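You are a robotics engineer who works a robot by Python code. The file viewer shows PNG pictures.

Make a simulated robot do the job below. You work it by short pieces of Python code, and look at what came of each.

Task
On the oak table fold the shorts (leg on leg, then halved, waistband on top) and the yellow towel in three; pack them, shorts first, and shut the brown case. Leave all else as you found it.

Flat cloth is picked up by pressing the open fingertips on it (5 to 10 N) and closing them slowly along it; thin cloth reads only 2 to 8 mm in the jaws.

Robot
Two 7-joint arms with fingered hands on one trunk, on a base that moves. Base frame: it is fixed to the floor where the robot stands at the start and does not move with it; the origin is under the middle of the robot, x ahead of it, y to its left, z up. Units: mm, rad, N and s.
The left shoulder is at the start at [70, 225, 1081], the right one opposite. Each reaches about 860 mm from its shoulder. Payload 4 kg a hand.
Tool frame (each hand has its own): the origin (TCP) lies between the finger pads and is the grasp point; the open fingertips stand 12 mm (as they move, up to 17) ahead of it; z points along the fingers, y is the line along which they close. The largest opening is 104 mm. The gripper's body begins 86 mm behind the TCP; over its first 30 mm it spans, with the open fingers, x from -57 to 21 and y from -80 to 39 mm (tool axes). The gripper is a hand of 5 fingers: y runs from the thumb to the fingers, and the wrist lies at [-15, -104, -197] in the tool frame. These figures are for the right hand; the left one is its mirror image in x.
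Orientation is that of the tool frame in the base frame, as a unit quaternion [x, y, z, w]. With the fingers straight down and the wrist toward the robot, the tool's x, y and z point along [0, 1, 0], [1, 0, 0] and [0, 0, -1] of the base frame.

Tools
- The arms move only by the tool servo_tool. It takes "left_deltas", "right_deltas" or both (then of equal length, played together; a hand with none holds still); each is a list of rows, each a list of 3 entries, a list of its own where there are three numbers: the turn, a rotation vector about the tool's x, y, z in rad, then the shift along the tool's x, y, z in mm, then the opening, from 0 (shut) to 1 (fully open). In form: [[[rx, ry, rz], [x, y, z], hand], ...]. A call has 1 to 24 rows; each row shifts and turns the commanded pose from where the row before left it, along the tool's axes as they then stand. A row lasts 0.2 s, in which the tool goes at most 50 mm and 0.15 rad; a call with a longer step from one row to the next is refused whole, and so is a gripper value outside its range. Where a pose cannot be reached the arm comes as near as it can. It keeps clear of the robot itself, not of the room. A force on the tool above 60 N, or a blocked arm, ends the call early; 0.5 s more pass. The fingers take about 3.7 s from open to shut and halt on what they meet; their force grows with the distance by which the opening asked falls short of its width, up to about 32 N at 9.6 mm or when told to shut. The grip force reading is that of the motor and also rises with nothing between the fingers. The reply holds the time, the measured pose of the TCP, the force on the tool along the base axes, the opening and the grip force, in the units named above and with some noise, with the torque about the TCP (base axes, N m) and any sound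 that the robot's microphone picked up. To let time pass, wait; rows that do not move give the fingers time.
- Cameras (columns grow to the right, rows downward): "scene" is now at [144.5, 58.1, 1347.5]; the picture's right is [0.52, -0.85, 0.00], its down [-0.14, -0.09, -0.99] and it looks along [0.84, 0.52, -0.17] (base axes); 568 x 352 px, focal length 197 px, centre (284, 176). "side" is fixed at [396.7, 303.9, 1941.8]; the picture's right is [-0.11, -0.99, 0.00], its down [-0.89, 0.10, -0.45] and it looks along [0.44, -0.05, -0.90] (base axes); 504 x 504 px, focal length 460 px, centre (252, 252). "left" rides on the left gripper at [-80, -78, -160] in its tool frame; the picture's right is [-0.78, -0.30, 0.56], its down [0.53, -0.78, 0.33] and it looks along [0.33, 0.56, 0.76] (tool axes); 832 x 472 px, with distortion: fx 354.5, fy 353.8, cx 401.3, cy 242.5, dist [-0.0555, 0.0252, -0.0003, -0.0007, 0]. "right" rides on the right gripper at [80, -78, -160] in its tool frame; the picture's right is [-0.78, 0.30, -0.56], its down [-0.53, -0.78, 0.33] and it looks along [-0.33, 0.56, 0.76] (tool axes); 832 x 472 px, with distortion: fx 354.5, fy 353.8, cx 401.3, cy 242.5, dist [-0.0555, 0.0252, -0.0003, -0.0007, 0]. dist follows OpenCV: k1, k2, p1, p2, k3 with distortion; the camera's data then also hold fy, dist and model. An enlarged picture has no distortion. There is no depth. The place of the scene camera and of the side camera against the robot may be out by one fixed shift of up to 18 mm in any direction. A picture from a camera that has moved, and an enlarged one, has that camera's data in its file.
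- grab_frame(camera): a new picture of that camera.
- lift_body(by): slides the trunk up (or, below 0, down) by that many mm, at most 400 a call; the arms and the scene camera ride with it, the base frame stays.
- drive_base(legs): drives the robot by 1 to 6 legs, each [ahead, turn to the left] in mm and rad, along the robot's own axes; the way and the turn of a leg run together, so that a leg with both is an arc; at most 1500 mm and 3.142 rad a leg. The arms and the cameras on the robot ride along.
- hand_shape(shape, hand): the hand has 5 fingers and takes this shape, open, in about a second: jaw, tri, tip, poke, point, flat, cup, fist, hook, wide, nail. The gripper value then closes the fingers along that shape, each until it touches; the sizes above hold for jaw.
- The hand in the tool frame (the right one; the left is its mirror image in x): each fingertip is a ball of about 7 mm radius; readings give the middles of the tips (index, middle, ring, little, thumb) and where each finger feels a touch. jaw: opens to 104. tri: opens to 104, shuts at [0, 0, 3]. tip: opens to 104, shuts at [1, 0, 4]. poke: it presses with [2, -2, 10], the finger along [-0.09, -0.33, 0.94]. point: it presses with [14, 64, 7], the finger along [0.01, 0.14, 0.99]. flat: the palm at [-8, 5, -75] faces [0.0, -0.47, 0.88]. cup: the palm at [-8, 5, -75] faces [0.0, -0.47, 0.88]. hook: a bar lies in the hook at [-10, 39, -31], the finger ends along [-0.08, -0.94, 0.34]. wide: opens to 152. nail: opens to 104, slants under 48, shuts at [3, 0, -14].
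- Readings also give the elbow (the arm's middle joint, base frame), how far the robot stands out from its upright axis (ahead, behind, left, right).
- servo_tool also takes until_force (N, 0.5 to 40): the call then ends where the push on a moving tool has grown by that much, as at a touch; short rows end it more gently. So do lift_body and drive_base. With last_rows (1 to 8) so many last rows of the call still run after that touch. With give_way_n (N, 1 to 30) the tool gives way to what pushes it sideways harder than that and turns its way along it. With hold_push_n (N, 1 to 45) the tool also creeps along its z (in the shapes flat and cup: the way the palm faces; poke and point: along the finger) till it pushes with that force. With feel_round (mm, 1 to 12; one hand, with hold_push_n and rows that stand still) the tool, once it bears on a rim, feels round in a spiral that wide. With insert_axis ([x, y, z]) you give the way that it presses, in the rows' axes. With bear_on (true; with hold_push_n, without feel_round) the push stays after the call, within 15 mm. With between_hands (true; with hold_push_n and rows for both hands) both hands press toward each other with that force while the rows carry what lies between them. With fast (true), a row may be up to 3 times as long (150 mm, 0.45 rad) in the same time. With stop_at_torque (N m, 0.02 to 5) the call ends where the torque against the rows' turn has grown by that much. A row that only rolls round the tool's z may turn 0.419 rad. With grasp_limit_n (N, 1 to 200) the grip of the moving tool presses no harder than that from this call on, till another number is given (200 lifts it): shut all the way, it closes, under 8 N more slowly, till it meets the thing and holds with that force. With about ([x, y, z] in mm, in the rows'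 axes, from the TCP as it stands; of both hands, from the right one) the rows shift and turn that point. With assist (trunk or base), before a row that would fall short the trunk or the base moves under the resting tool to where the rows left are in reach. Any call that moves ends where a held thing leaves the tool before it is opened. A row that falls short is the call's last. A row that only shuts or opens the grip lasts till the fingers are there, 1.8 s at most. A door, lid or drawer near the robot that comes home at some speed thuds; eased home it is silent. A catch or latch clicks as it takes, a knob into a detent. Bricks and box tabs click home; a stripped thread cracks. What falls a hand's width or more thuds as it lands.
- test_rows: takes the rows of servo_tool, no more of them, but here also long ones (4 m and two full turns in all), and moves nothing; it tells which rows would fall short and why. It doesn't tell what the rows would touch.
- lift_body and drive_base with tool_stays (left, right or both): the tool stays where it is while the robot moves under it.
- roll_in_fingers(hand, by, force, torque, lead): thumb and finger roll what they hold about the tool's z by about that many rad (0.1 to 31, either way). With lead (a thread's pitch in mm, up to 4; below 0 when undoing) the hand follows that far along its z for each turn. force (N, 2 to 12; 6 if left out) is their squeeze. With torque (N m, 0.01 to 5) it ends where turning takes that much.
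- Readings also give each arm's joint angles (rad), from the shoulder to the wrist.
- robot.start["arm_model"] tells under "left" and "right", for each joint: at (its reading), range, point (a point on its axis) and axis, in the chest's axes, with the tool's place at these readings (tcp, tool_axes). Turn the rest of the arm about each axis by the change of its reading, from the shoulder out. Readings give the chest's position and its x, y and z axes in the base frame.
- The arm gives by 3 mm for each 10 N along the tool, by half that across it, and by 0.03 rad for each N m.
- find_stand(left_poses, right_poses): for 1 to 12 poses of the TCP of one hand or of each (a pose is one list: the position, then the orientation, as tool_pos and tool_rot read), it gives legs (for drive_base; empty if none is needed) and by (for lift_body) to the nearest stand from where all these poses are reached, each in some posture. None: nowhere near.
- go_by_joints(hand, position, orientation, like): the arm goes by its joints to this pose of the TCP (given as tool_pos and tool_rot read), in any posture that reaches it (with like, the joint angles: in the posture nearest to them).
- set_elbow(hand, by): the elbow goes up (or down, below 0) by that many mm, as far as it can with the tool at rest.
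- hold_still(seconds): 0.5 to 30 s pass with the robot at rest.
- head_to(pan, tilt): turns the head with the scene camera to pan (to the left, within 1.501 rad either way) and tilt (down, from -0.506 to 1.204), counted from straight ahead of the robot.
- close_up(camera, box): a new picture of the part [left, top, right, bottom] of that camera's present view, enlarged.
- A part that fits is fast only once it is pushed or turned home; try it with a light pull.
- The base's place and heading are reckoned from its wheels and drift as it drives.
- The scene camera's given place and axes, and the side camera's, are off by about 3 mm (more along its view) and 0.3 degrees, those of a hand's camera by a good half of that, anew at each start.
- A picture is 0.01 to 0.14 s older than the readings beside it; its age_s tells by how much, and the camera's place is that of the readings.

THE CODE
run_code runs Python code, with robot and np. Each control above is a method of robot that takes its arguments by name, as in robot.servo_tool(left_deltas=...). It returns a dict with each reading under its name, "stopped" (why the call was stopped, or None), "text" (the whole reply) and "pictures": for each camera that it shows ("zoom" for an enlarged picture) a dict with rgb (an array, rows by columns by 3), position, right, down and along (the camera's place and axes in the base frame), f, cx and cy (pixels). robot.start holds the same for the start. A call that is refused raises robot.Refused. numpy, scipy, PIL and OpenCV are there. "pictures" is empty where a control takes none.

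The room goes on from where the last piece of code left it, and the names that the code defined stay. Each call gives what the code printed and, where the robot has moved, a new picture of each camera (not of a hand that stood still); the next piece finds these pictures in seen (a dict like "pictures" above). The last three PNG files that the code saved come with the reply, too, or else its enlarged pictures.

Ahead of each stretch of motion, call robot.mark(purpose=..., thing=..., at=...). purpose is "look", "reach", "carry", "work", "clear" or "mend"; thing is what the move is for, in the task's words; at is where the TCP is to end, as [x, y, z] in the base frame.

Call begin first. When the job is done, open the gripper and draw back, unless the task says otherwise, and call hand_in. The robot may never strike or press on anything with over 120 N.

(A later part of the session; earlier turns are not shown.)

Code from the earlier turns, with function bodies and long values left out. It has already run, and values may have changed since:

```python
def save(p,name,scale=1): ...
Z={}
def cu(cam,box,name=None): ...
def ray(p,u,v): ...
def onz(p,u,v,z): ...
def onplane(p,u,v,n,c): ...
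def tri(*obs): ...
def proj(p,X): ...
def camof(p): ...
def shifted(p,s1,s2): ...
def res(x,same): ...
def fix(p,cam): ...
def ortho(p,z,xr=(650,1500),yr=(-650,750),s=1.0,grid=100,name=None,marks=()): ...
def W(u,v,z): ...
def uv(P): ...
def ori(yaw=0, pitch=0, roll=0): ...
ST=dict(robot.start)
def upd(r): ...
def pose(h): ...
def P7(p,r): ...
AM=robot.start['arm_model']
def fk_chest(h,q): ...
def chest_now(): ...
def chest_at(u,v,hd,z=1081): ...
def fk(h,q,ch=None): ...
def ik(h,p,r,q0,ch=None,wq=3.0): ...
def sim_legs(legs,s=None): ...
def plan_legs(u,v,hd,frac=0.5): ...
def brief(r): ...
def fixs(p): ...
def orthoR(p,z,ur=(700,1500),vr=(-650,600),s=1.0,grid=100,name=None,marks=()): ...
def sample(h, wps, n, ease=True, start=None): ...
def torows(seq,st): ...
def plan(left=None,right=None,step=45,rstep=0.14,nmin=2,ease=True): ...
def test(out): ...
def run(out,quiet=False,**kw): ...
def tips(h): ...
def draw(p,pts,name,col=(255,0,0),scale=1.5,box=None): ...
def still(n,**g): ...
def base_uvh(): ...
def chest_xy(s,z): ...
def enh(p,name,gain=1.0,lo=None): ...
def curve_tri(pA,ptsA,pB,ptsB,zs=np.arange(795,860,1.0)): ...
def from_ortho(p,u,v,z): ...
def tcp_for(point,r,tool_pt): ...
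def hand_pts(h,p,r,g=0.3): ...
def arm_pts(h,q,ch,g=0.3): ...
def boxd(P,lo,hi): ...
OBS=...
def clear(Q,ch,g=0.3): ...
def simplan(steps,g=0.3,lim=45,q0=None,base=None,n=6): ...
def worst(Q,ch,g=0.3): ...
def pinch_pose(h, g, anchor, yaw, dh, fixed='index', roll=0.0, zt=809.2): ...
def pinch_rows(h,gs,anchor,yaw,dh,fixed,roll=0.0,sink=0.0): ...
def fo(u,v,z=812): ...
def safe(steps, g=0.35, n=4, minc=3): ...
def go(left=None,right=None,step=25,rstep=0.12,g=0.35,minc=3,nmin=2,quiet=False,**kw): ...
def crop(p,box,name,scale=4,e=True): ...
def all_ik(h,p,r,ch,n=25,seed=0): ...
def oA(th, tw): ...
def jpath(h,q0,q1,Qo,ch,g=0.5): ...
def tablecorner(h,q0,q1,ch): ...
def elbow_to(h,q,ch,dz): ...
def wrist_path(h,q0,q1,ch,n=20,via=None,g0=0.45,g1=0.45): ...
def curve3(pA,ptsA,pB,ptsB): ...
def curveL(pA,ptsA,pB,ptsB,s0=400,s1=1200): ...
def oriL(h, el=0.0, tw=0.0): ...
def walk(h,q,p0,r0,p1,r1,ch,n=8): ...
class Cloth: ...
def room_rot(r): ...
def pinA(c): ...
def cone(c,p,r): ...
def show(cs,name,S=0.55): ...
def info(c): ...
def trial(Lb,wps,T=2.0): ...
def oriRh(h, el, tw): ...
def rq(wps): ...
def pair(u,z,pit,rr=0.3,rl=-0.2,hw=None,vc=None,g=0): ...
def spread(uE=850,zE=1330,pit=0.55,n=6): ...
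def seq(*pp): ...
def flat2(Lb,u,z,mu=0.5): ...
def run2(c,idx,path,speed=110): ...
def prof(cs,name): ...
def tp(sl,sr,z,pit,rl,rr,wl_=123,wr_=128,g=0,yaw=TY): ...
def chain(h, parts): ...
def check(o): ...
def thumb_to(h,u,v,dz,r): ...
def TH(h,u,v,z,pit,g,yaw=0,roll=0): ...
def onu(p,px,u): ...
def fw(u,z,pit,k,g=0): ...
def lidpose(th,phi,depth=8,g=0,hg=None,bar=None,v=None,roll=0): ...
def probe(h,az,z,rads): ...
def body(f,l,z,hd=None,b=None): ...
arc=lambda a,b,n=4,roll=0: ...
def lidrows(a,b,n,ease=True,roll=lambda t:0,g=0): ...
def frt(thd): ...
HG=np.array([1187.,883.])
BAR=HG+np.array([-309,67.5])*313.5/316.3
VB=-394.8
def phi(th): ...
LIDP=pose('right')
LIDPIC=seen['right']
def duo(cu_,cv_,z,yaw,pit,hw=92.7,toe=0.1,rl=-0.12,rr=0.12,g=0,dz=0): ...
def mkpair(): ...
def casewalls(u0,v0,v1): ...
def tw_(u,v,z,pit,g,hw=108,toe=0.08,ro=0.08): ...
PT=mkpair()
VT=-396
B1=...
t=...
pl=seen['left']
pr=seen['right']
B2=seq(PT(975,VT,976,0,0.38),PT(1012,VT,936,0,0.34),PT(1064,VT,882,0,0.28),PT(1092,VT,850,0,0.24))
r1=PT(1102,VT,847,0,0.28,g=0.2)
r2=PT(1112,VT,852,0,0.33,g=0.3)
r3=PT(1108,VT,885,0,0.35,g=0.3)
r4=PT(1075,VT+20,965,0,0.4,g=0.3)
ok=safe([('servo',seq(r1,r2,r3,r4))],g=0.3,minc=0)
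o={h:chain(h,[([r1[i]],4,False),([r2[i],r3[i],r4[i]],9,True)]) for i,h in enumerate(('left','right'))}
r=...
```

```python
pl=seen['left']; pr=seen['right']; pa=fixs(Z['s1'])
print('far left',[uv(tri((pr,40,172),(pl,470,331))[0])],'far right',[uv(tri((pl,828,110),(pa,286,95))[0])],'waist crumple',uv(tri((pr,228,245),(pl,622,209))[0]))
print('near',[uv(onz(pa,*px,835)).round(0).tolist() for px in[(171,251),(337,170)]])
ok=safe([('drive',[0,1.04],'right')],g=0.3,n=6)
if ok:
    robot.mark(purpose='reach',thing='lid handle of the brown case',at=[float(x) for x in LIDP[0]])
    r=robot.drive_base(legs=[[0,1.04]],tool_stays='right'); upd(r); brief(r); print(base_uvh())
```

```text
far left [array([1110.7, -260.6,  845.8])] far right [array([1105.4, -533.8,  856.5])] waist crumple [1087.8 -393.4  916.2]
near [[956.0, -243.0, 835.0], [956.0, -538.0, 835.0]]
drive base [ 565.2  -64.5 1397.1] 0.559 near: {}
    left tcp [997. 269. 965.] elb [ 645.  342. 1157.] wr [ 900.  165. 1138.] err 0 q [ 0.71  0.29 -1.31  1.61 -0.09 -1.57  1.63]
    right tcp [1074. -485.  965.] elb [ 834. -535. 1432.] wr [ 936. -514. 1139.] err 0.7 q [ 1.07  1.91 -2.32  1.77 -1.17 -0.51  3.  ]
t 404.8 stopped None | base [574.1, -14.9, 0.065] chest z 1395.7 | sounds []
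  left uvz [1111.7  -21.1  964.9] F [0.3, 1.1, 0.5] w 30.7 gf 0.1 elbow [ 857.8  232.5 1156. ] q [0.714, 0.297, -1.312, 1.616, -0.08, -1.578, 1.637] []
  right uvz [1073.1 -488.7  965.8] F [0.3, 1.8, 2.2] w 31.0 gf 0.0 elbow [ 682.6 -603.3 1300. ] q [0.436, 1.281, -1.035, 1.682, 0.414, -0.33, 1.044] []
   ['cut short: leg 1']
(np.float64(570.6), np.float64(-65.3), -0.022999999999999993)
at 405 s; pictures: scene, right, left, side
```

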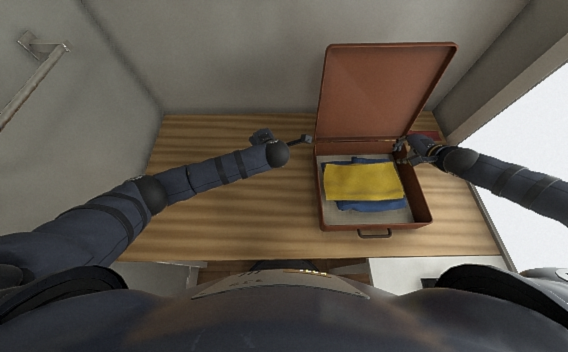

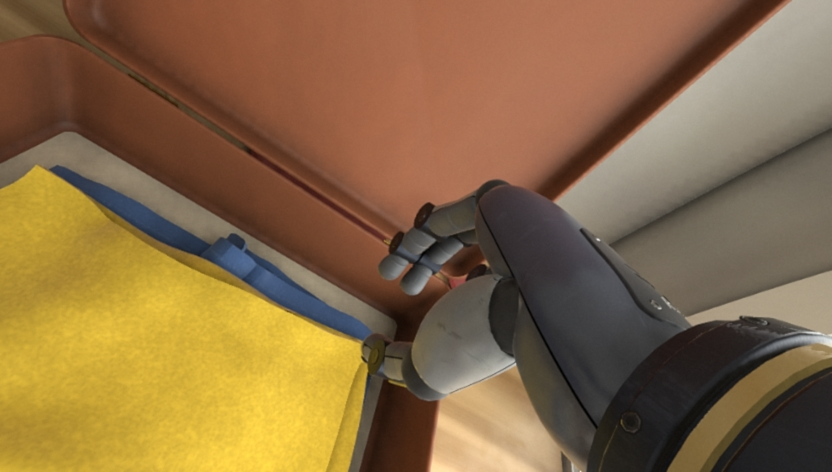

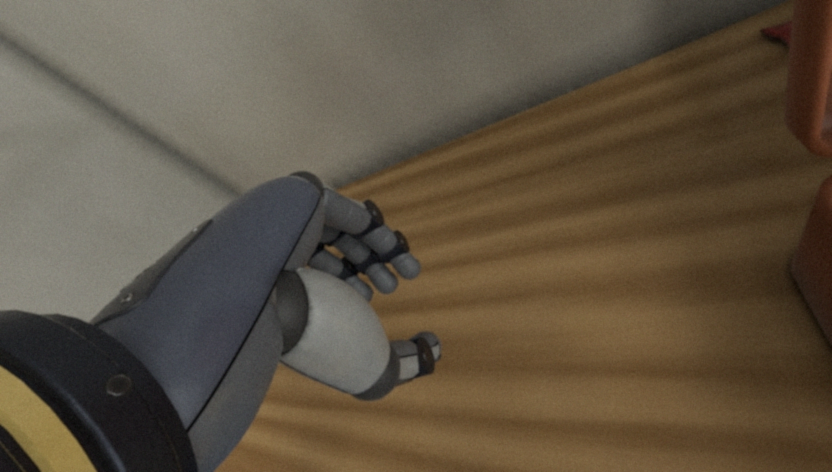

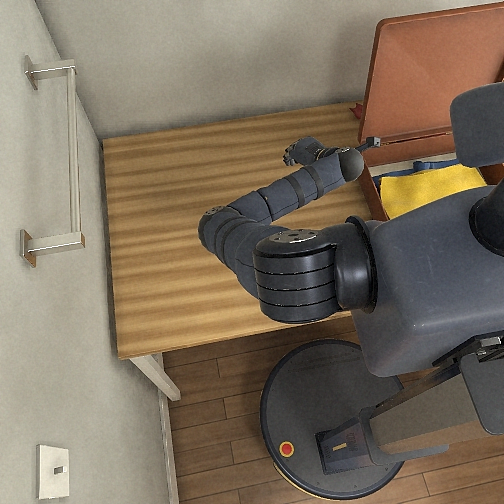

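```python
print(r['text'][-500:])
a=cu('scene',[305,135,445,245],'s1'); orthoR(fixs(a),832,(820,1220),(-620,-180),2.0,50,'o1.png')
cu('right',[0,120,400,380],'s2')
```

```text
9, 4.5], [-7.4, 21.8, 4.0], [-25.0, -6.4, -54.7], [-36.7, -8.0, -62.7], [0.0, -23.2, 3.4]]
right_joint angles: [0.436, 1.281, -1.035, 1.682, 0.414, -0.33, 1.044]
right_elbow: [733.0, -541.0, 1300.0]
trunk travel left (down, up): [-891.0, 49.0]
robot x, y, heading: [574.1, -14.9, 0.065]
stands out: [590.0, 270.0, 370.0, 600.0]
chest position: [571.2, -14.3, 1395.7]
chest axes: [[0.9978, 0.0667, 0.0], [-0.0667, 0.9978, 0.0002], [0.0001, -0.0002, 1.0]]
head pan, tilt: [-0.002, 1.1]
cut short: leg 1
at 405 s; pictures: s1.png, o1.png, s2.png
```

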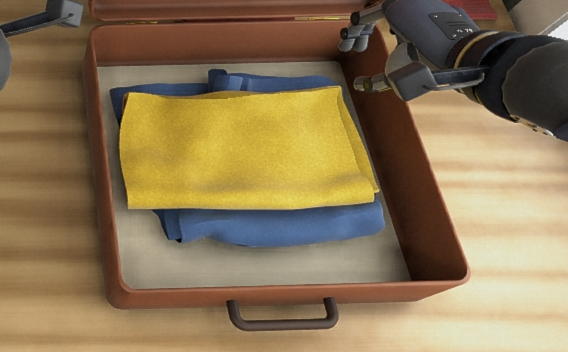

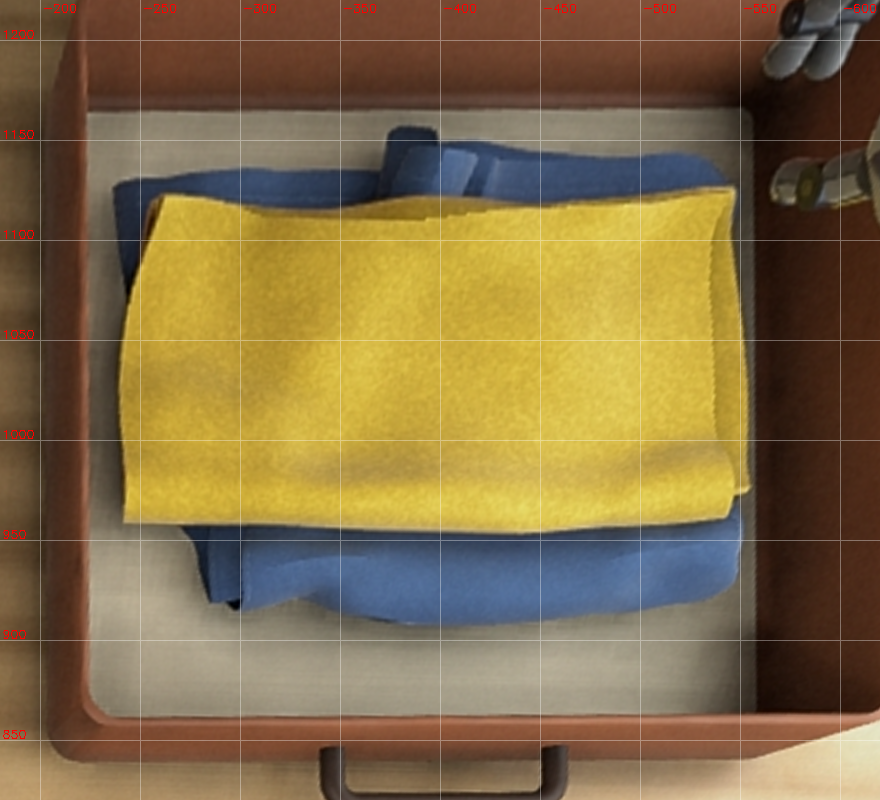

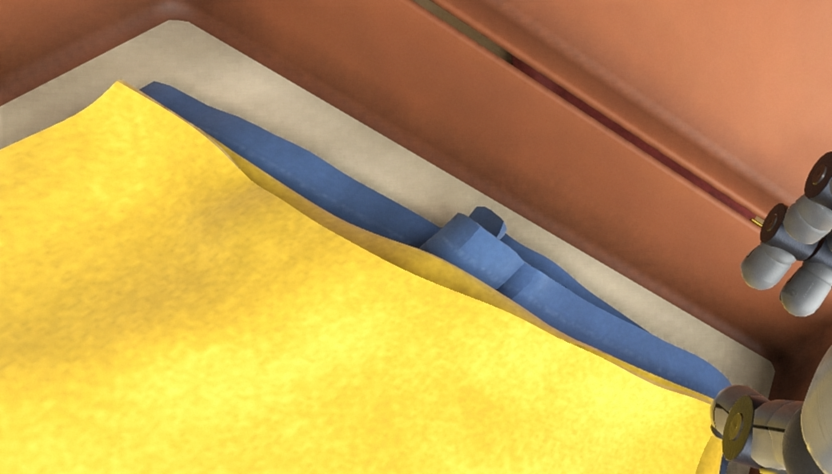

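```python
casewalls(846,-209,-585)
w=[(W(1105,-455,1120),ori(0.03,0.1,0.03),0.28),(W(1185,-402,1272),ori(0,-0.12,0),0.26)]
ok=safe([('servo',{'right':w}),('drive',[0,0.57],'right'),('servo',{'right':[(W(1290,-396,1262),ori(0,-0.4,0),0.24),(W(1322,-396,1210),ori(0,-0.5,0),0.22)]})],g=0.28,n=5)
if ok:
    r=go(right=w,step=35,g=0.28)
    if r and not r.get('stopped'):
        r=robot.drive_base(legs=[[0,0.57]],tool_stays='right'); upd(r); brief(r); print(base_uvh())
```

```text
servo base [ 570.6  -65.3 1395.7] -0.023 near: {'r:lid3': 39}
    left tcp [1114.  -23.  965.] elb [ 862.  231. 1156.] wr [ 976.  -57. 1138.] err 0 q [ 0.71  0.3  -1.31  1.62 -0.08 -1.58  1.64]
    right tcp [1185. -402. 1272.] elb [ 848. -542. 1358.] wr [1105. -417. 1480.] err 0.0 q [ 1.35  0.89 -0.97  1.51  1.14 -1.52  0.47]
drive base [ 570.6  -65.3 1395.7] 0.547 near: {'r:lid3': 39}
    left tcp [1006.  264.  965.] elb [ 656.  341. 1156.] wr [ 908.  161. 1138.] err 0 q [ 0.71  0.3  -1.31  1.62 -0.08 -1.58  1.64]
    right tcp [1185. -402. 1272.] elb [ 823. -540. 1440.] wr [1105. -417. 1480.] err 0.0 q [ 1.24  1.97 -1.1   1.85  1.49 -1.22  0.5 ]
servo base [ 570.6  -65.3 1395.7] 0.547 near: {'r:lid3': 5}
    left tcp [1006.  264.  965.] elb [ 656.  341. 1156.] wr [ 908.  161. 1138.] err 0 q [ 0.71  0.3  -1.31  1.62 -0.08 -1.58  1.64]
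    right tcp [1322. -396. 1210.] elb [1019. -408. 1378.] wr [1325. -411. 1433.] err 0.0 q [ 1.36  1.2  -0.99  0.76  1.23 -1.63  0.05]
servo base [ 570.6  -65.3 1395.7] -0.023 near: {'r:lid3': 39}
    left tcp [1114.  -23.  965.] elb [ 862.  231. 1156.] wr [ 976.  -57. 1138.] err 0 q [ 0.71  0.3  -1.31  1.62 -0.08 -1.58  1.64]
    right tcp [1185. -402. 1272.] elb [ 848. -542. 1358.] wr [1105. -417. 1480.] err 0.1 q [ 1.35  0.88 -0.96  1.51  1.14 -1.52  0.47]
t 407.7 stopped None | base [574.1, -14.9, 0.065] chest z 1396.1 | sounds []
  left uvz [1111.6  -21.6  964.7] F [0.7, 0.8, 0.6] w 30.7 gf 0.1 elbow [ 857.8  232.5 1156. ] q [0.714, 0.297, -1.312, 1.614, -0.082, -1.578, 1.637] []
  right uvz [1184.5 -401.7 1272.4] F [-1.8, 0.7, 2.4] w 28.3 gf 0.0 elbow [ 846.9 -539.5 1357. ] q [1.342, 0.883, -0.956, 1.506, 1.129, -1.524, 0.475] []
   ["right joints allow a turn about the tool's z of: [2.094, -1.571]"]
t 413.1 stopped None | base [572.0, -11.6, 0.643] chest z 1396.3 | sounds []
  left uvz [1002.4  265.7  964.8] F [-0.9, 1.0, 0.7] w 30.7 gf 0.1 elbow [ 650.4  340.2 1155. ] q [0.703, 0.293, -1.299, 1.613, -0.091, -1.576, 1.627] []
  right uvz [1184.5 -402.1 1272.6] F [-1.7, 1.9, 1.4] w 28.3 gf 0.3 elbow [ 819.  -537.1 1451. ] q [1.168, 1.981, -1.063, 1.848, 1.513, -1.185, 0.504] []
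(np.float64(568.8), np.float64(-61.8), 0.555)
at 413 s; pictures: scene, right, left, side
```

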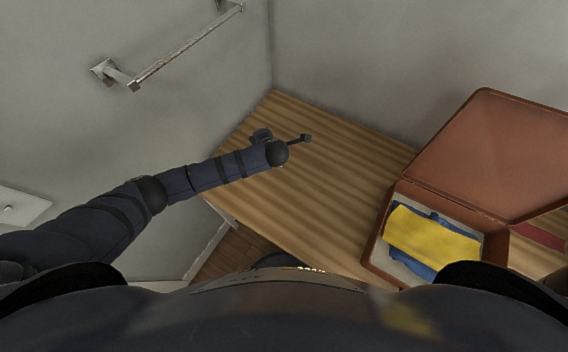

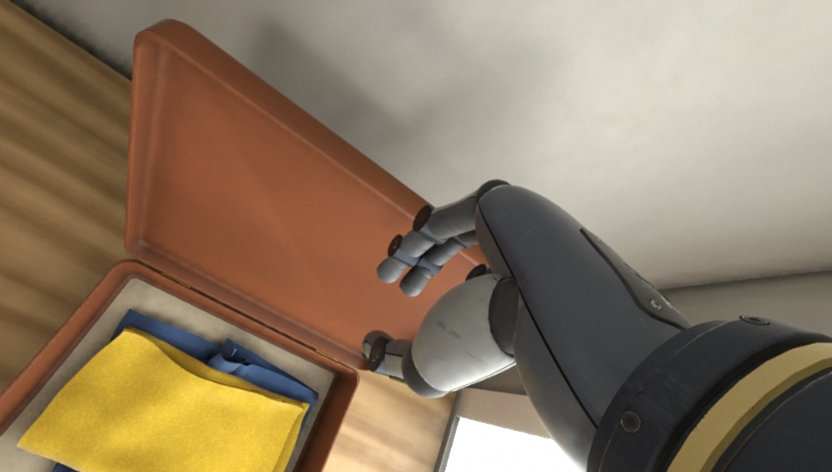

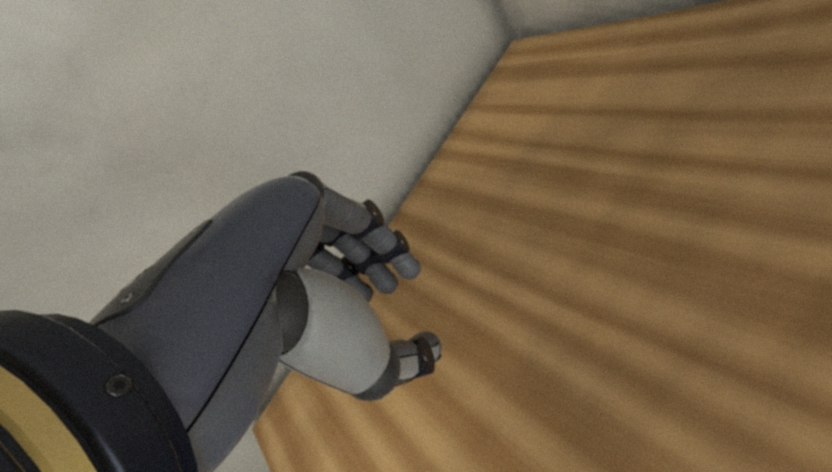

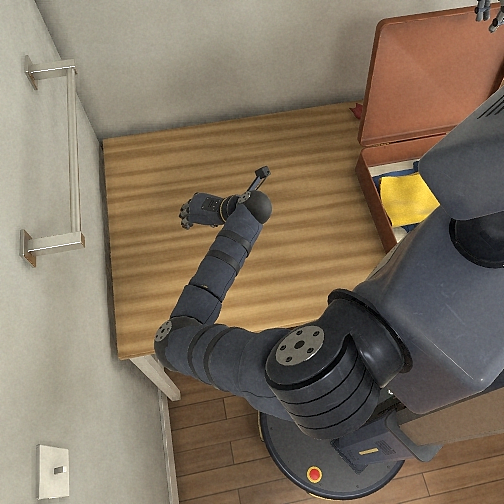

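```python
print(HG,BAR,VB,LIDP)
for c in ['scene','side','right']:
    r=robot.grab_frame(camera=c)
    from PIL import Image
    Image.fromarray(r['pictures'][c]['rgb']).save(f'/tmp/g_{c}.png')
print(r['text'])
```

```text
[1187.  883.] [880.735 949.902] -394.8 (array([1335.5, -279.4, 1167.3]), Rotation.from_matrix(array([[-0.088,  0.891, -0.446],
                            [ 0.996,  0.08 , -0.038],
                            [ 0.002, -0.448, -0.894]])))
taken
at 413 s; pictures: g_scene.png, g_side.png, g_right.png
```

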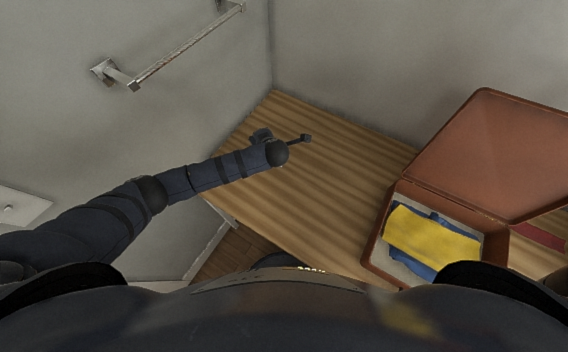

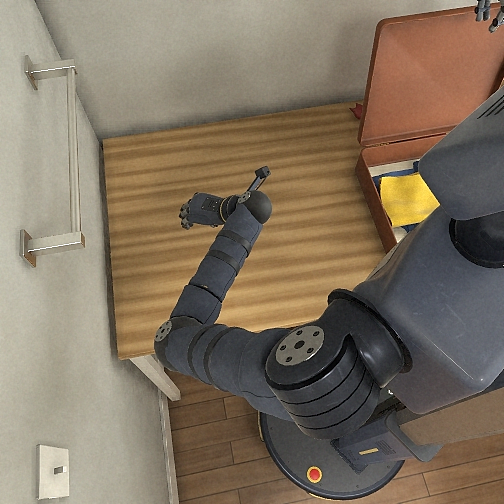

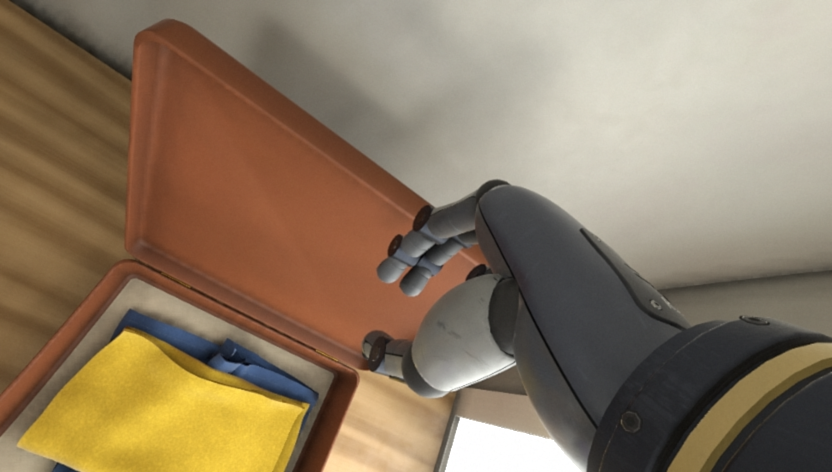

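```python
OBS.pop('towel',None)
LIDOBS={k:OBS[k] for k in('lid1','lid2','lid3')}
for k in LIDOBS: OBS.pop(k)
app=[(W(1290,-396,1262),ori(0,-0.4,0),0.22),(W(1322,-396,1210),ori(0,-0.5,0),0.2),lidpose(np.radians(100),phi(np.radians(100)),7,0.2)]
print(uv(app[-1][0]))
steps=[('servo',{'right':app})]
for a in (80,60,40,20,0):
    steps.append(('servo',{'right':[lidpose(np.radians(x),phi(np.radians(x)),7,0) for x in (a+10,a)]}))
simplan(steps,g=0.1,n=4)
seq=app+[lidpose(np.radians(x),phi(np.radians(x)),7,0) for x in range(95,-1,-5)]
t=robot.test_rows(right_deltas=torows(seq,pose('right'))); print(t['text'])
```

```text
[1303.  -394.8 1166.7]
servo base [ 568.8  -61.8 1396.3] 0.555 near: {}
    left tcp [1001.  271.  965.] elb [ 649.  343. 1155.] wr [ 904.  167. 1138.] err 0 q [ 0.7   0.29 -1.3   1.61 -0.09 -1.58  1.63]
    right tcp [1303. -395. 1167.] elb [ 986. -442. 1366.] wr [1294. -410. 1390.] err 0.0 q [ 1.09  1.35 -0.93  1.    1.36 -1.46  0.17]
servo base [ 568.8  -61.8 1396.3] 0.555 near: {}
    left tcp [1001.  271.  965.] elb [ 649.  343. 1155.] wr [ 904.  167. 1138.] err 0 q [ 0.7   0.29 -1.3   1.61 -0.09 -1.58  1.63]
    right tcp [1198. -395. 1189.] elb [ 859. -522. 1451.] wr [1146. -410. 1406.] err 0.0 q [ 0.98  1.88 -1.13  1.74  1.53 -1.06  0.5 ]
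servo base [ 568.8  -61.8 1396.3] 0.555 near: {}
    left tcp [1001.  271.  965.] elb [ 649.  343. 1155.] wr [ 904.  167. 1138.] err 0 q [ 0.7   0.29 -1.3   1.61 -0.09 -1.58  1.63]
    right tcp [1092. -395. 1175.] elb [ 726. -533. 1488.] wr [ 986. -410. 1371.] err 0.0 q [ 1.12  2.3  -1.49  2.26  1.13 -0.66  0.84]
servo base [ 568.8  -61.8 1396.3] 0.555 near: {}
    left tcp [1001.  271.  965.] elb [ 649.  343. 1155.] wr [ 904.  167. 1138.] err 0 q [ 0.7   0.29 -1.3   1.61 -0.09 -1.58  1.63]
    right tcp [ 997. -395. 1124.] elb [ 638. -512. 1495.] wr [ 845. -410. 1287.] err 0.3 q [ 1.16  2.57 -2.07  2.49 -0.34 -0.42  1.86]
servo base [ 568.8  -61.8 1396.3] 0.555 near: {}
    left tcp [1001.  271.  965.] elb [ 649.  343. 1155.] wr [ 904.  167. 1138.] err 0 q [ 0.7   0.29 -1.3   1.61 -0.09 -1.58  1.63]
    right tcp [ 926. -395. 1045.] elb [ 622. -516. 1459.] wr [ 766. -428. 1198.] err 55.2 q [ 1.28  2.57 -2.57  2.33 -1.43 -0.64  2.58]
servo base [ 568.8  -61.8 1396.3] 0.555 near: {}
    left tcp [1001.  271.  965.] elb [ 649.  343. 1155.] wr [ 904.  167. 1138.] err 0 q [ 0.7   0.29 -1.3   1.61 -0.09 -1.58  1.63]
    right tcp [ 886. -395.  945.] elb [ 617. -519. 1421.] wr [ 780. -479. 1160.] err 221.1 q [ 1.42  2.57 -2.57  2.09 -1.82 -0.55  2.96]
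right hand would fall short: row 18, 19, 20, 21, 22, 23 (row 18: joint 2, 3 at its end (1 is at the shoulder); short by 8.0 mm and 0.017 rad; another posture of the arm reaches the last pose; with assist the robot looks for a place from which the rows are in reach)
right fingertips at the last pose, as now bent (base frame): [[933.0, -304.0, 958.0], [935.0, -321.0, 958.0], [875.0, -344.0, 980.0], [870.0, -356.0, 984.0], [903.0, -316.0, 928.0]]
at 413 s; pictures: scene, side
```

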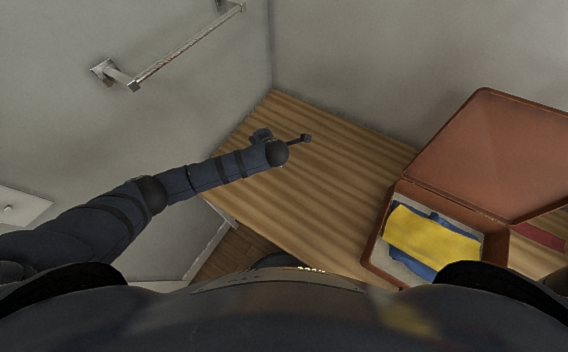

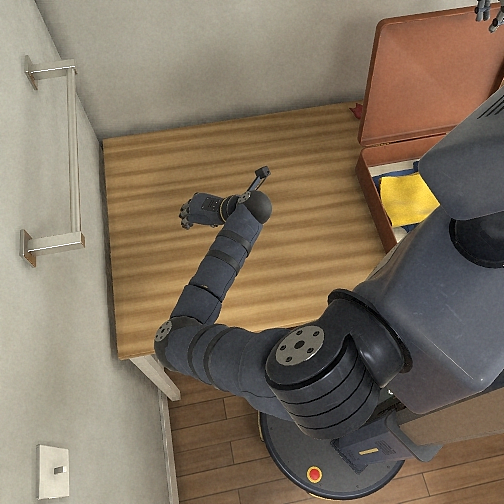

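```python
def arc(a,b,st=10):
    xs=np.linspace(a,b,int(np.ceil(abs(a-b)/st))+1)[1:]
    return ('servo',{'right':[lidpose(np.radians(x),phi(np.radians(x)),7,0) for x in xs]})
for turn in (-0.5,-0.7,-0.9):
    print('=== turn',turn)
    simplan([('servo',{'right':app}),arc(100,62),('drive',[0,turn],'both'),arc(62,30),arc(30,0),('servo',{'right':[(W(830,-395,1000),ori(0,0.78,0),0.2)]})],g=0.1,n=4)
print(AM['right']['range'],AM['left']['range'])
```

```text
=== turn -0.5
servo base [ 568.8  -61.8 1396.3] 0.555 near: {}
    left tcp [1001.  271.  965.] elb [ 649.  343. 1155.] wr [ 904.  167. 1138.] err 0 q [ 0.7   0.29 -1.3   1.61 -0.09 -1.58  1.63]
    right tcp [1303. -395. 1167.] elb [ 986. -442. 1366.] wr [1294. -410. 1390.] err 0.0 q [ 1.09  1.35 -0.93  1.    1.36 -1.46  0.17]
servo base [ 568.8  -61.8 1396.3] 0.555 near: {}
    left tcp [1001.  271.  965.] elb [ 649.  343. 1155.] wr [ 904.  167. 1138.] err 0 q [ 0.7   0.29 -1.3   1.61 -0.09 -1.58  1.63]
    right tcp [1102. -395. 1178.] elb [ 740. -533. 1490.] wr [1001. -410. 1377.] err 0.0 q [ 1.09  2.27 -1.44  2.22  1.2  -0.68  0.8 ]
drive base [ 568.8  -61.8 1396.3] 0.055 near: {}
    left tcp [1001.  271.  965.] elb [ 719.  410. 1193.] wr [ 904.  167. 1138.] err 0.0 q [ 0.44  0.86 -1.1   2.   -0.02 -1.72  1.94]
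    right tcp [1102. -395. 1178.] elb [ 753. -596. 1370.] wr [1001. -410. 1377.] err 0.0 q [ 1.19  1.36 -1.2   2.03  1.06 -1.13  0.8 ]
servo base [ 568.8  -61.8 1396.3] 0.055 near: {}
    left tcp [1001.  271.  965.] elb [ 719.  410. 1193.] wr [ 904.  167. 1138.] err 0 q [ 0.44  0.86 -1.1   2.   -0.02 -1.72  1.94]
    right tcp [ 958. -395. 1088.] elb [ 640. -613. 1414.] wr [ 786. -410. 1230.] err 0.0 q [ 0.89  1.73 -1.79  2.47 -0.5  -0.84  1.93]
servo base [ 568.8  -61.8 1396.3] 0.055 near: {}
    left tcp [1001.  271.  965.] elb [ 719.  410. 1193.] wr [ 904.  167. 1138.] err 0 q [ 0.44  0.86 -1.1   2.   -0.02 -1.72  1.94]
    right tcp [ 886. -395.  945.] elb [ 723. -578. 1268.] wr [ 673. -410. 1012.] err 0.0 q [ 0.48  1.19 -2.11  1.9  -1.3  -1.63  2.5 ]
servo base [ 568.8  -61.8 1396.3] 0.055 near: {}
    left tcp [1001.  271.  965.] elb [ 719.  410. 1193.] wr [ 904.  167. 1138.] err 0 q [ 0.44  0.86 -1.1   2.   -0.02 -1.72  1.94]
    right tcp [ 830. -395. 1000.] elb [ 698. -596. 1302.] wr [ 617. -410. 1067.] err 0.0 q [ 0.42  1.32 -2.19  2.09 -1.44 -1.73  2.43]
=== turn -0.7
servo base [ 568.8  -61.8 1396.3] 0.555 near: {}
    left tcp [1001.  271.  965.] elb [ 649.  343. 1155.] wr [ 904.  167. 1138.] err 0 q [ 0.7   0.29 -1.3   1.61 -0.09 -1.58  1.63]
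    right tcp [1303. -395. 1167.] elb [ 986. -442. 1366.] wr [1294. -410. 1390.] err 0.0 q [ 1.09  1.35 -0.93  1.    1.36 -1.46  0.17]
servo base [ 568.8  -61.8 1396.3] 0.555 near: {}
    left tcp [1001.  271.  965.] elb [ 649.  343. 1155.] wr [ 904.  167. 1138.] err 0 q [ 0.7   0.29 -1.3   1.61 -0.09 -1.58  1.63]
    right tcp [1102. -395. 1178.] elb [ 740. -533. 1490.] wr [1001. -410. 1377.] err 0.0 q [ 1.09  2.27 -1.44  2.22  1.2  -0.68  0.8 ]
drive base [ 568.8  -61.8 1396.3] -0.145 near: {'l:rail': 12}
    left tcp [1001.  271.  965.] elb [ 768.  426. 1241.] wr [ 904.  167. 1138.] err 0.0 q [ 0.29  1.1  -1.05  2.12  0.05 -1.72  2.17]
    right tcp [1102. -395. 1178.] elb [ 749. -588. 1347.] wr [1001. -410. 1377.] err 0.0 q [ 1.28  1.01 -1.26  1.87  1.03 -1.19  0.74]
servo base [ 568.8  -61.8 1396.3] -0.145 near: {'l:rail': 12}
    left tcp [1001.  271.  965.] elb [ 768.  426. 1241.] wr [ 904.  167. 1138.] err 0 q [ 0.29  1.1  -1.05  2.12  0.05 -1.72  2.17]
    right tcp [ 958. -395. 1088.] elb [ 598. -623. 1355.] wr [ 786. -410. 1230.] err 0.0 q [ 0.72  1.46 -1.42  2.39 -0.22 -0.82  1.61]
servo base [ 568.8  -61.8 1396.3] -0.145 near: {'l:rail': 12}
    left tcp [1001.  271.  965.] elb [ 768.  426. 1241.] wr [ 904.  167. 1138.] err 0 q [ 0.29  1.1  -1.05  2.12  0.05 -1.72  2.17]
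    right tcp [ 886. -395.  945.] elb [ 602. -592. 1253.] wr [ 673. -410. 1012.] err 0.0 q [ 0.28  1.16 -1.65  1.89 -1.42 -1.24  2.4 ]
servo base [ 568.8  -61.8 1396.3] -0.145 near: {'l:rail': 12}
    left tcp [1001.  271.  965.] elb [ 768.  426. 1241.] wr [ 904.  167. 1138.] err 0 q [ 0.29  1.1  -1.05  2.12  0.05 -1.72  2.17]
    right tcp [ 830. -395. 1000.] elb [ 577. -610. 1301.] wr [ 617. -410. 1067.] err 0.0 q [ 0.21  1.33 -1.71  2.12 -1.5  -1.34  2.35]
=== turn -0.9
servo base [ 568.8  -61.8 1396.3] 0.555 near: {}
    left tcp [1001.  271.  965.] elb [ 649.  343. 1155.] wr [ 904.  167. 1138.] err 0 q [ 0.7   0.29 -1.3   1.61 -0.09 -1.58  1.63]
    right tcp [1303. -395. 1167.] elb [ 986. -442. 1366.] wr [1294. -410. 1390.] err 0.0 q [ 1.09  1.35 -0.93  1.    1.36 -1.46  0.17]
servo base [ 568.8  -61.8 1396.3] 0.555 near: {}
    left tcp [1001.  271.  965.] elb [ 649.  343. 1155.] wr [ 904.  167. 1138.] err 0 q [ 0.7   0.29 -1.3   1.61 -0.09 -1.58  1.63]
    right tcp [1102. -395. 1178.] elb [ 740. -533. 1490.] wr [1001. -410. 1377.] err 0.0 q [ 1.09  2.27 -1.44  2.22  1.2  -0.68  0.8 ]
drive base [ 568.8  -61.8 1396.3] -0.345 near: {'l:rail': -1}
    left tcp [1001.  271.  965.] elb [ 839.  418. 1308.] wr [ 904.  167. 1138.] err 0.0 q [ 0.14  1.35 -1.09  2.2   0.13 -1.66  2.48]
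    right tcp [1102. -395. 1178.] elb [ 737. -570. 1342.] wr [1001. -410. 1377.] err 0.0 q [ 1.34  0.69 -1.32  1.68  1.04 -1.18  0.66]
servo base [ 568.8  -61.8 1396.3] -0.345 near: {'l:rail': -1}
    left tcp [1001.  271.  965.] elb [ 839.  418. 1308.] wr [ 904.  167. 1138.] err 0 q [ 0.14  1.35 -1.09  2.2   0.13 -1.66  2.48]
    right tcp [ 958. -395. 1088.] elb [ 558. -611. 1293.] wr [ 786. -410. 1230.] err 0.0 q [ 0.76  1.17 -1.32  2.28  0.02 -0.81  1.28]
servo base [ 568.8  -61.8 1396.3] -0.345 near: {'l:rail': -1}
    left tcp [1001.  271.  965.] elb [ 839.  418. 1308.] wr [ 904.  167. 1138.] err 0 q [ 0.14  1.35 -1.09  2.2   0.13 -1.66  2.48]
    right tcp [ 886. -395.  945.] elb [ 502. -569. 1217.] wr [ 673. -410. 1012.] err 0.0 q [ 0.19  1.04 -1.35  1.85 -1.51 -0.88  2.33]
servo base [ 568.8  -61.8 1396.3] -0.345 near: {'l:rail': -1}
    left tcp [1001.  271.  965.] elb [ 839.  418. 1308.] wr [ 904.  167. 1138.] err 0 q [ 0.14  1.35 -1.09  2.2   0.13 -1.66  2.48]
    right tcp [ 830. -395. 1000.] elb [ 471. -591. 1272.] wr [ 617. -410. 1067.] err 0.0 q [ 0.1   1.24 -1.37  2.1  -1.51 -0.98  2.28]
[[-1.15192, 2.96706], [-0.40143, 2.56563], [-2.56563, 2.56563], [0.03491, 2.51327], [-2.86234, 2.86234], [-2.00713, 2.00713], [-3.00197, 3.00197]] [[-1.15192, 2.96706], [-0.40143, 2.56563], [-2.56563, 2.56563], [0.03491, 2.51327], [-2.86234, 2.86234], [-2.00713, 2.00713], [-3.00197, 3.00197]]
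at 413 s; pictures: none, as the robot has not moved
```

```python
OBS['casevol']=([842,-587,800],[1290,-209,1230])
simplan([('servo',{'right':app}),arc(100,62),('drive',[0,-0.65],'right'),arc(62,30),arc(30,0)],g=0.1,n=4,lim=90)
OBS.pop('casevol'); OBS.update(LIDOBS)
robot.mark(purpose='reach',thing='handle of the brown case lid',at=[float(x) for x in W(1303,-395,1167)])
r=go(right=[(W(1290,-396,1262),ori(0,-0.4,0),0.23),(W(1322,-396,1210),ori(0,-0.5,0),0.2)],step=22,g=0.22)
```

```text
servo base [ 568.8  -61.8 1396.3] 0.555 near: {'r:back': 61, 'r:casevol': -8}
    left tcp [1001.  271.  965.] elb [ 649.  343. 1155.] wr [ 904.  167. 1138.] err 0 q [ 0.7   0.29 -1.3   1.61 -0.09 -1.58  1.63]
    right tcp [1303. -395. 1167.] elb [ 986. -442. 1366.] wr [1294. -410. 1390.] err 0.0 q [ 1.09  1.35 -0.93  1.    1.36 -1.46  0.17]
servo base [ 568.8  -61.8 1396.3] 0.555 near: {'r:casevol': -12}
    left tcp [1001.  271.  965.] elb [ 649.  343. 1155.] wr [ 904.  167. 1138.] err 0 q [ 0.7   0.29 -1.3   1.61 -0.09 -1.58  1.63]
    right tcp [1102. -395. 1178.] elb [ 740. -533. 1490.] wr [1001. -410. 1377.] err 0.0 q [ 1.09  2.27 -1.44  2.22  1.2  -0.68  0.8 ]
drive base [ 568.8  -61.8 1396.3] -0.095 near: {'l:casevol': 20, 'r:casevol': -12}
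    left tcp [1114.  -59.  965.] elb [ 878.  212. 1155.] wr [ 974.  -83. 1138.] err 0 q [ 0.7   0.29 -1.3   1.61 -0.09 -1.58  1.63]
    right tcp [1102. -395. 1178.] elb [ 751. -591. 1351.] wr [1001. -410. 1377.] err 0.0 q [ 1.26  1.1  -1.24  1.91  1.04 -1.18  0.75]
servo base [ 568.8  -61.8 1396.3] -0.095 near: {'l:casevol': 20, 'r:casevol': -40}
    left tcp [1114.  -59.  965.] elb [ 878.  212. 1155.] wr [ 974.  -83. 1138.] err 0 q [ 0.7   0.29 -1.3   1.61 -0.09 -1.58  1.63]
    right tcp [ 958. -395. 1088.] elb [ 610. -622. 1372.] wr [ 786. -410. 1230.] err 0.0 q [ 0.73  1.53 -1.48  2.42 -0.29 -0.83  1.7 ]
servo base [ 568.8  -61.8 1396.3] -0.095 near: {'r:cfront': 49, 'l:casevol': 20, 'r:casevol': -40}
    left tcp [1114.  -59.  965.] elb [ 878.  212. 1155.] wr [ 974.  -83. 1138.] err 0 q [ 0.7   0.29 -1.3   1.61 -0.09 -1.58  1.63]
    right tcp [ 886. -395.  945.] elb [ 630. -593. 1259.] wr [ 673. -410. 1012.] err 0.0 q [ 0.32  1.18 -1.75  1.9  -1.4  -1.33  2.42]
servo base [ 568.8  -61.8 1396.3] 0.555 near: {'r:lid3': 7}
    left tcp [1001.  271.  965.] elb [ 649.  343. 1155.] wr [ 904.  167. 1138.] err 0 q [ 0.7   0.29 -1.3   1.61 -0.09 -1.58  1.63]
    right tcp [1322. -396. 1210.] elb [1020. -402. 1376.] wr [1325. -411. 1433.] err 0.0 q [ 1.33  1.2  -0.93  0.74  1.19 -1.63  0.03]
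t 415.8 stopped None | base [572.0, -11.5, 0.643] chest z 1396.6 | sounds []
  left uvz [1000.7  267.4  964.5] F [0.8, 0.7, 0.5] w 30.7 gf 0.1 elbow [ 650.4  340.2 1155. ] q [0.702, 0.293, -1.299, 1.611, -0.091, -1.574, 1.628] []
  right uvz [1321.3 -391.5 1224.3] F [7.0, 0.2, 35.4] w 23.8 gf 0.0 elbow [1027.8 -388.8 1377. ] q [1.358, 1.131, -0.833, 0.668, 1.084, -1.696, -0.012] [('right_touch', [None, None, None, None, [-0.6, -34.5, 12.8]])]
   ["right joints allow a turn about the tool's z of: [1.222, -0.349]"]
at 416 s; pictures: scene, right, side
```

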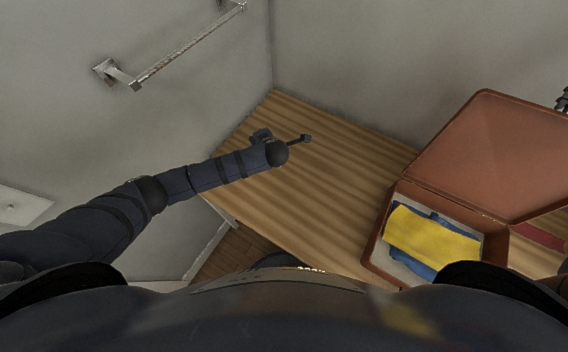

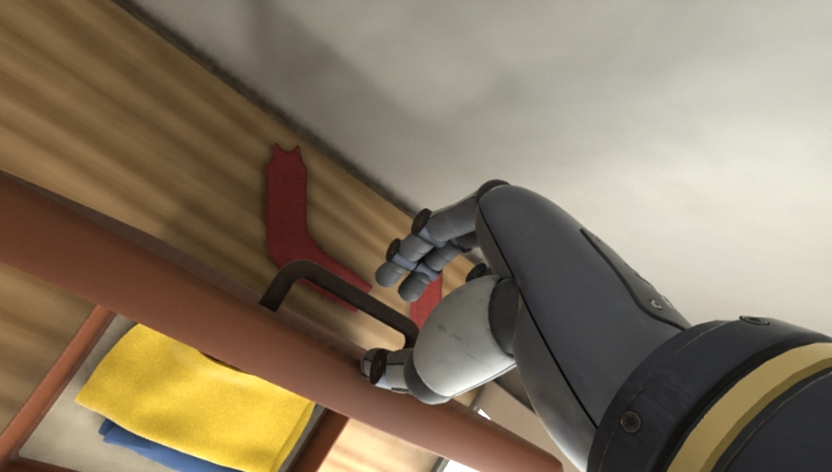

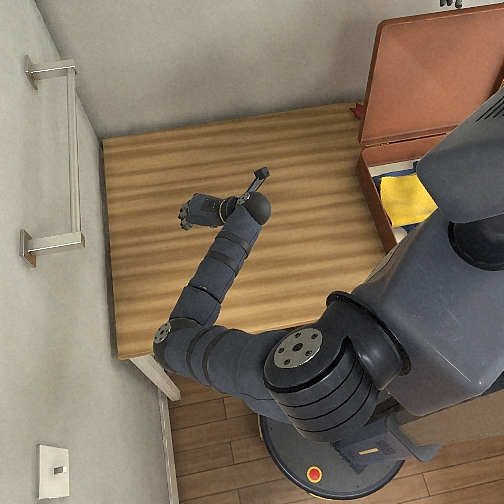

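```python
print(ST['right_fingertips'],ST['right_touch'],ST['right_wrist_torque'])
p,rr=pose('right'); print(uv(p), (ori(0,-0.5,0).inv()*rr).as_rotvec())
P1=seen['right']
z=cu('right',[230,220,530,420],'z1')
print({k:v for k,v in LIDPIC.items() if k!='rgb'})
save(LIDPIC,'lidpic.png')
from PIL import ImageDraw
im=Image.fromarray(z['rgb']); d=ImageDraw.Draw(im)
for v in np.arange(-445,-344,10):
    x,y=proj(z,W(1309,v,1173.6))[0]; d.ellipse([x-2,y-2,x+2,y+2],fill='lime')
for v in np.arange(-545,-244,10):
    x,y=proj(z,W(1287,v,1218))[0]; d.ellipse([x-2,y-2,x+2,y+2],fill='cyan')
    x,y=proj(z,W(1247,v,1225))[0]; d.ellipse([x-2,y-2,x+2,y+2],fill='yellow')
im.save('z1o.png')
```

```text
[[9.0, 18.0, 3.7], [-9.7, 17.2, 4.7], [-25.0, -6.4, -54.7], [-36.5, -7.8, -62.0], [-3.5, -30.0, 3.5]] [None, None, None, None, [-0.6, -34.5, 12.8]] [-0.33, 1.0, 0.13]
[1321.3 -391.5 1224.3] [ 0.017  0.003 -0.006]
{'position': array([1330.6, -200.1, 1345.7]), 'right': array([ 0.58 , -0.728,  0.365]), 'down': array([-0.793, -0.607,  0.049]), 'along': array([ 0.185, -0.318, -0.93 ]), 'f': 354.5, 'cx': 401.3, 'cy': 242.5, 'fy': 353.8, 'dist': array([-0.056,  0.025, -0.   , -0.001,  0.   ]), 'model': 'radial', 'age_s': 0.015}
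at 416 s; pictures: z1.png, lidpic.png, z1o.png
```

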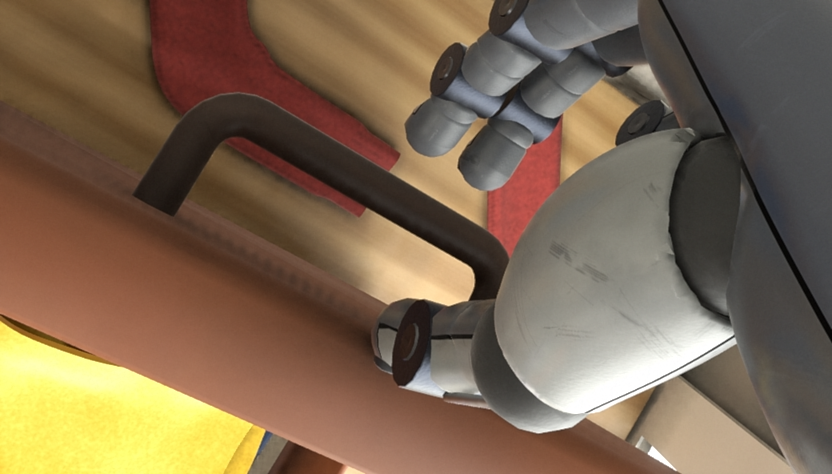

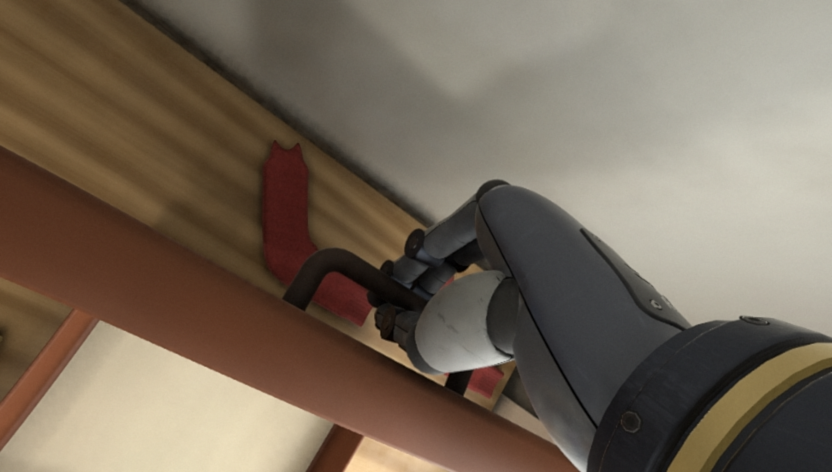

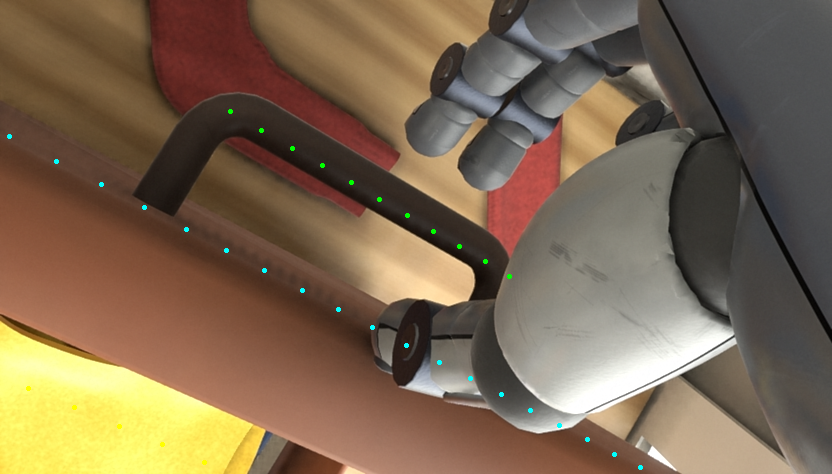

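```python
robot.mark(purpose='mend',thing='handle of the brown case lid',at=[float(x) for x in W(1339,-393,1234)])
p,rr=pose('right')
seq=[(p+W(1,0,7),rr,0.2),(p+W(5,0,16),rr,0.2),(p+W(12,0,21),rr,0.2),(p+W(17,0,22),rr,0.2)]
o={'right':torows(seq,(p,rr))}
if check(o): r=run(o)
print(ST['right_fingertips'])
```

```text
right 4 max step 9.8 0.0
True
t 417.6 stopped None | base [572.0, -11.6, 0.643] chest z 1396.3 | sounds []
  left uvz [1002.4  265.9  965. ] F [-0.1, 0.6, 0.4] w 30.7 gf 0.0 elbow [ 650.4  340.2 1155. ] q [0.703, 0.293, -1.297, 1.614, -0.091, -1.578, 1.627] []
  right uvz [1338.2 -395.3 1233. ] F [-2.6, -1.1, 2.5] w 18.9 gf 0.1 elbow [1039.6 -368.8 1391. ] q [1.463, 1.061, -0.853, 0.524, 1.002, -1.672, -0.08] []
   ["right joints allow a turn about the tool's z of: [1.047, -0.175]"]
[[9.0, 18.0, 3.7], [-9.7, 17.2, 4.7], [-25.0, -6.4, -54.7], [-36.5, -7.8, -62.0], [0.0, -17.8, 3.2]]
at 418 s; pictures: scene, right, side
```

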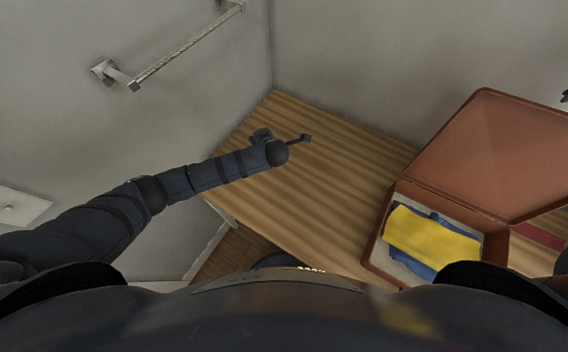

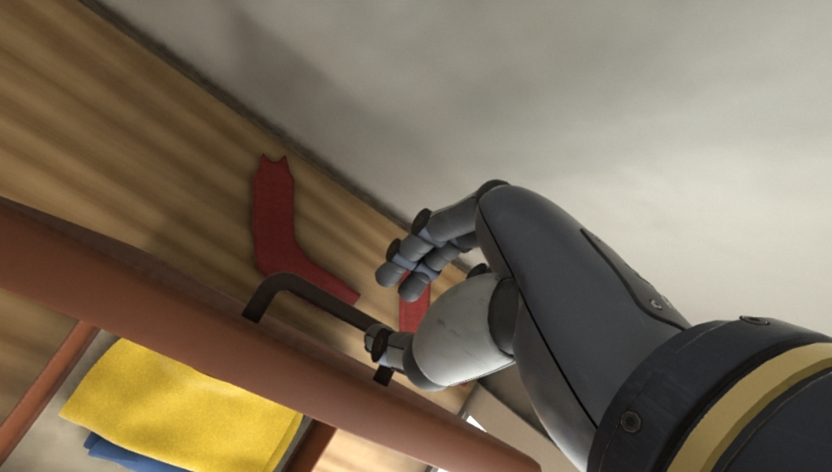

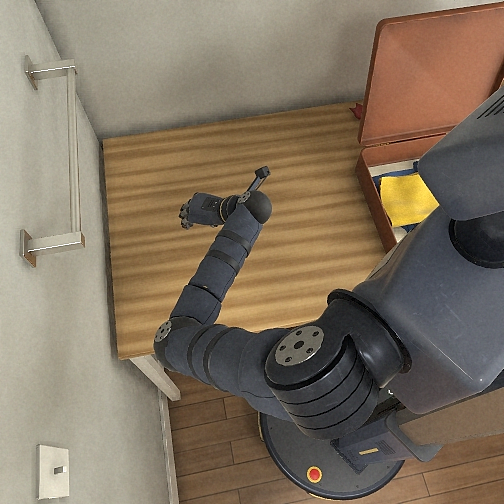

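```python
z2=cu('right',[200,230,500,430],'z2')
im=Image.fromarray(z2['rgb']); d=ImageDraw.Draw(im)
for v in np.arange(-445,-344,10):
    x,y=proj(z2,W(1309,v,1173.6))[0]; d.ellipse([x-2,y-2,x+2,y+2],fill='lime')
for v in (-445,-345):
    x,y=proj(z2,W(1276.5,v,1179.3))[0]; d.ellipse([x-2,y-2,x+2,y+2],fill='red')
for v in np.arange(-545,-244,10):
    x,y=proj(z2,W(1285,v,1229))[0]; d.ellipse([x-2,y-2,x+2,y+2],fill='cyan')
im.save('z2o.png')
im=Image.fromarray(LIDPIC['rgb']); d=ImageDraw.Draw(im)
for v in np.arange(-445,-344,10):
    x,y=proj(LIDPIC,W(1309,v,1173.6))[0]; d.ellipse([x-1,y-1,x+1,y+1],fill='lime')
im.crop((230,220,530,420)).resize((900,600),Image.LANCZOS).save('z3o.png')
print(uv(LIDPIC['position']),uv(z2['position']))
```

```text
[1307.9 -316.3 1345.7] [1346.7 -315.5 1410.9]
at 418 s; pictures: z2.png, z2o.png, z3o.png
```

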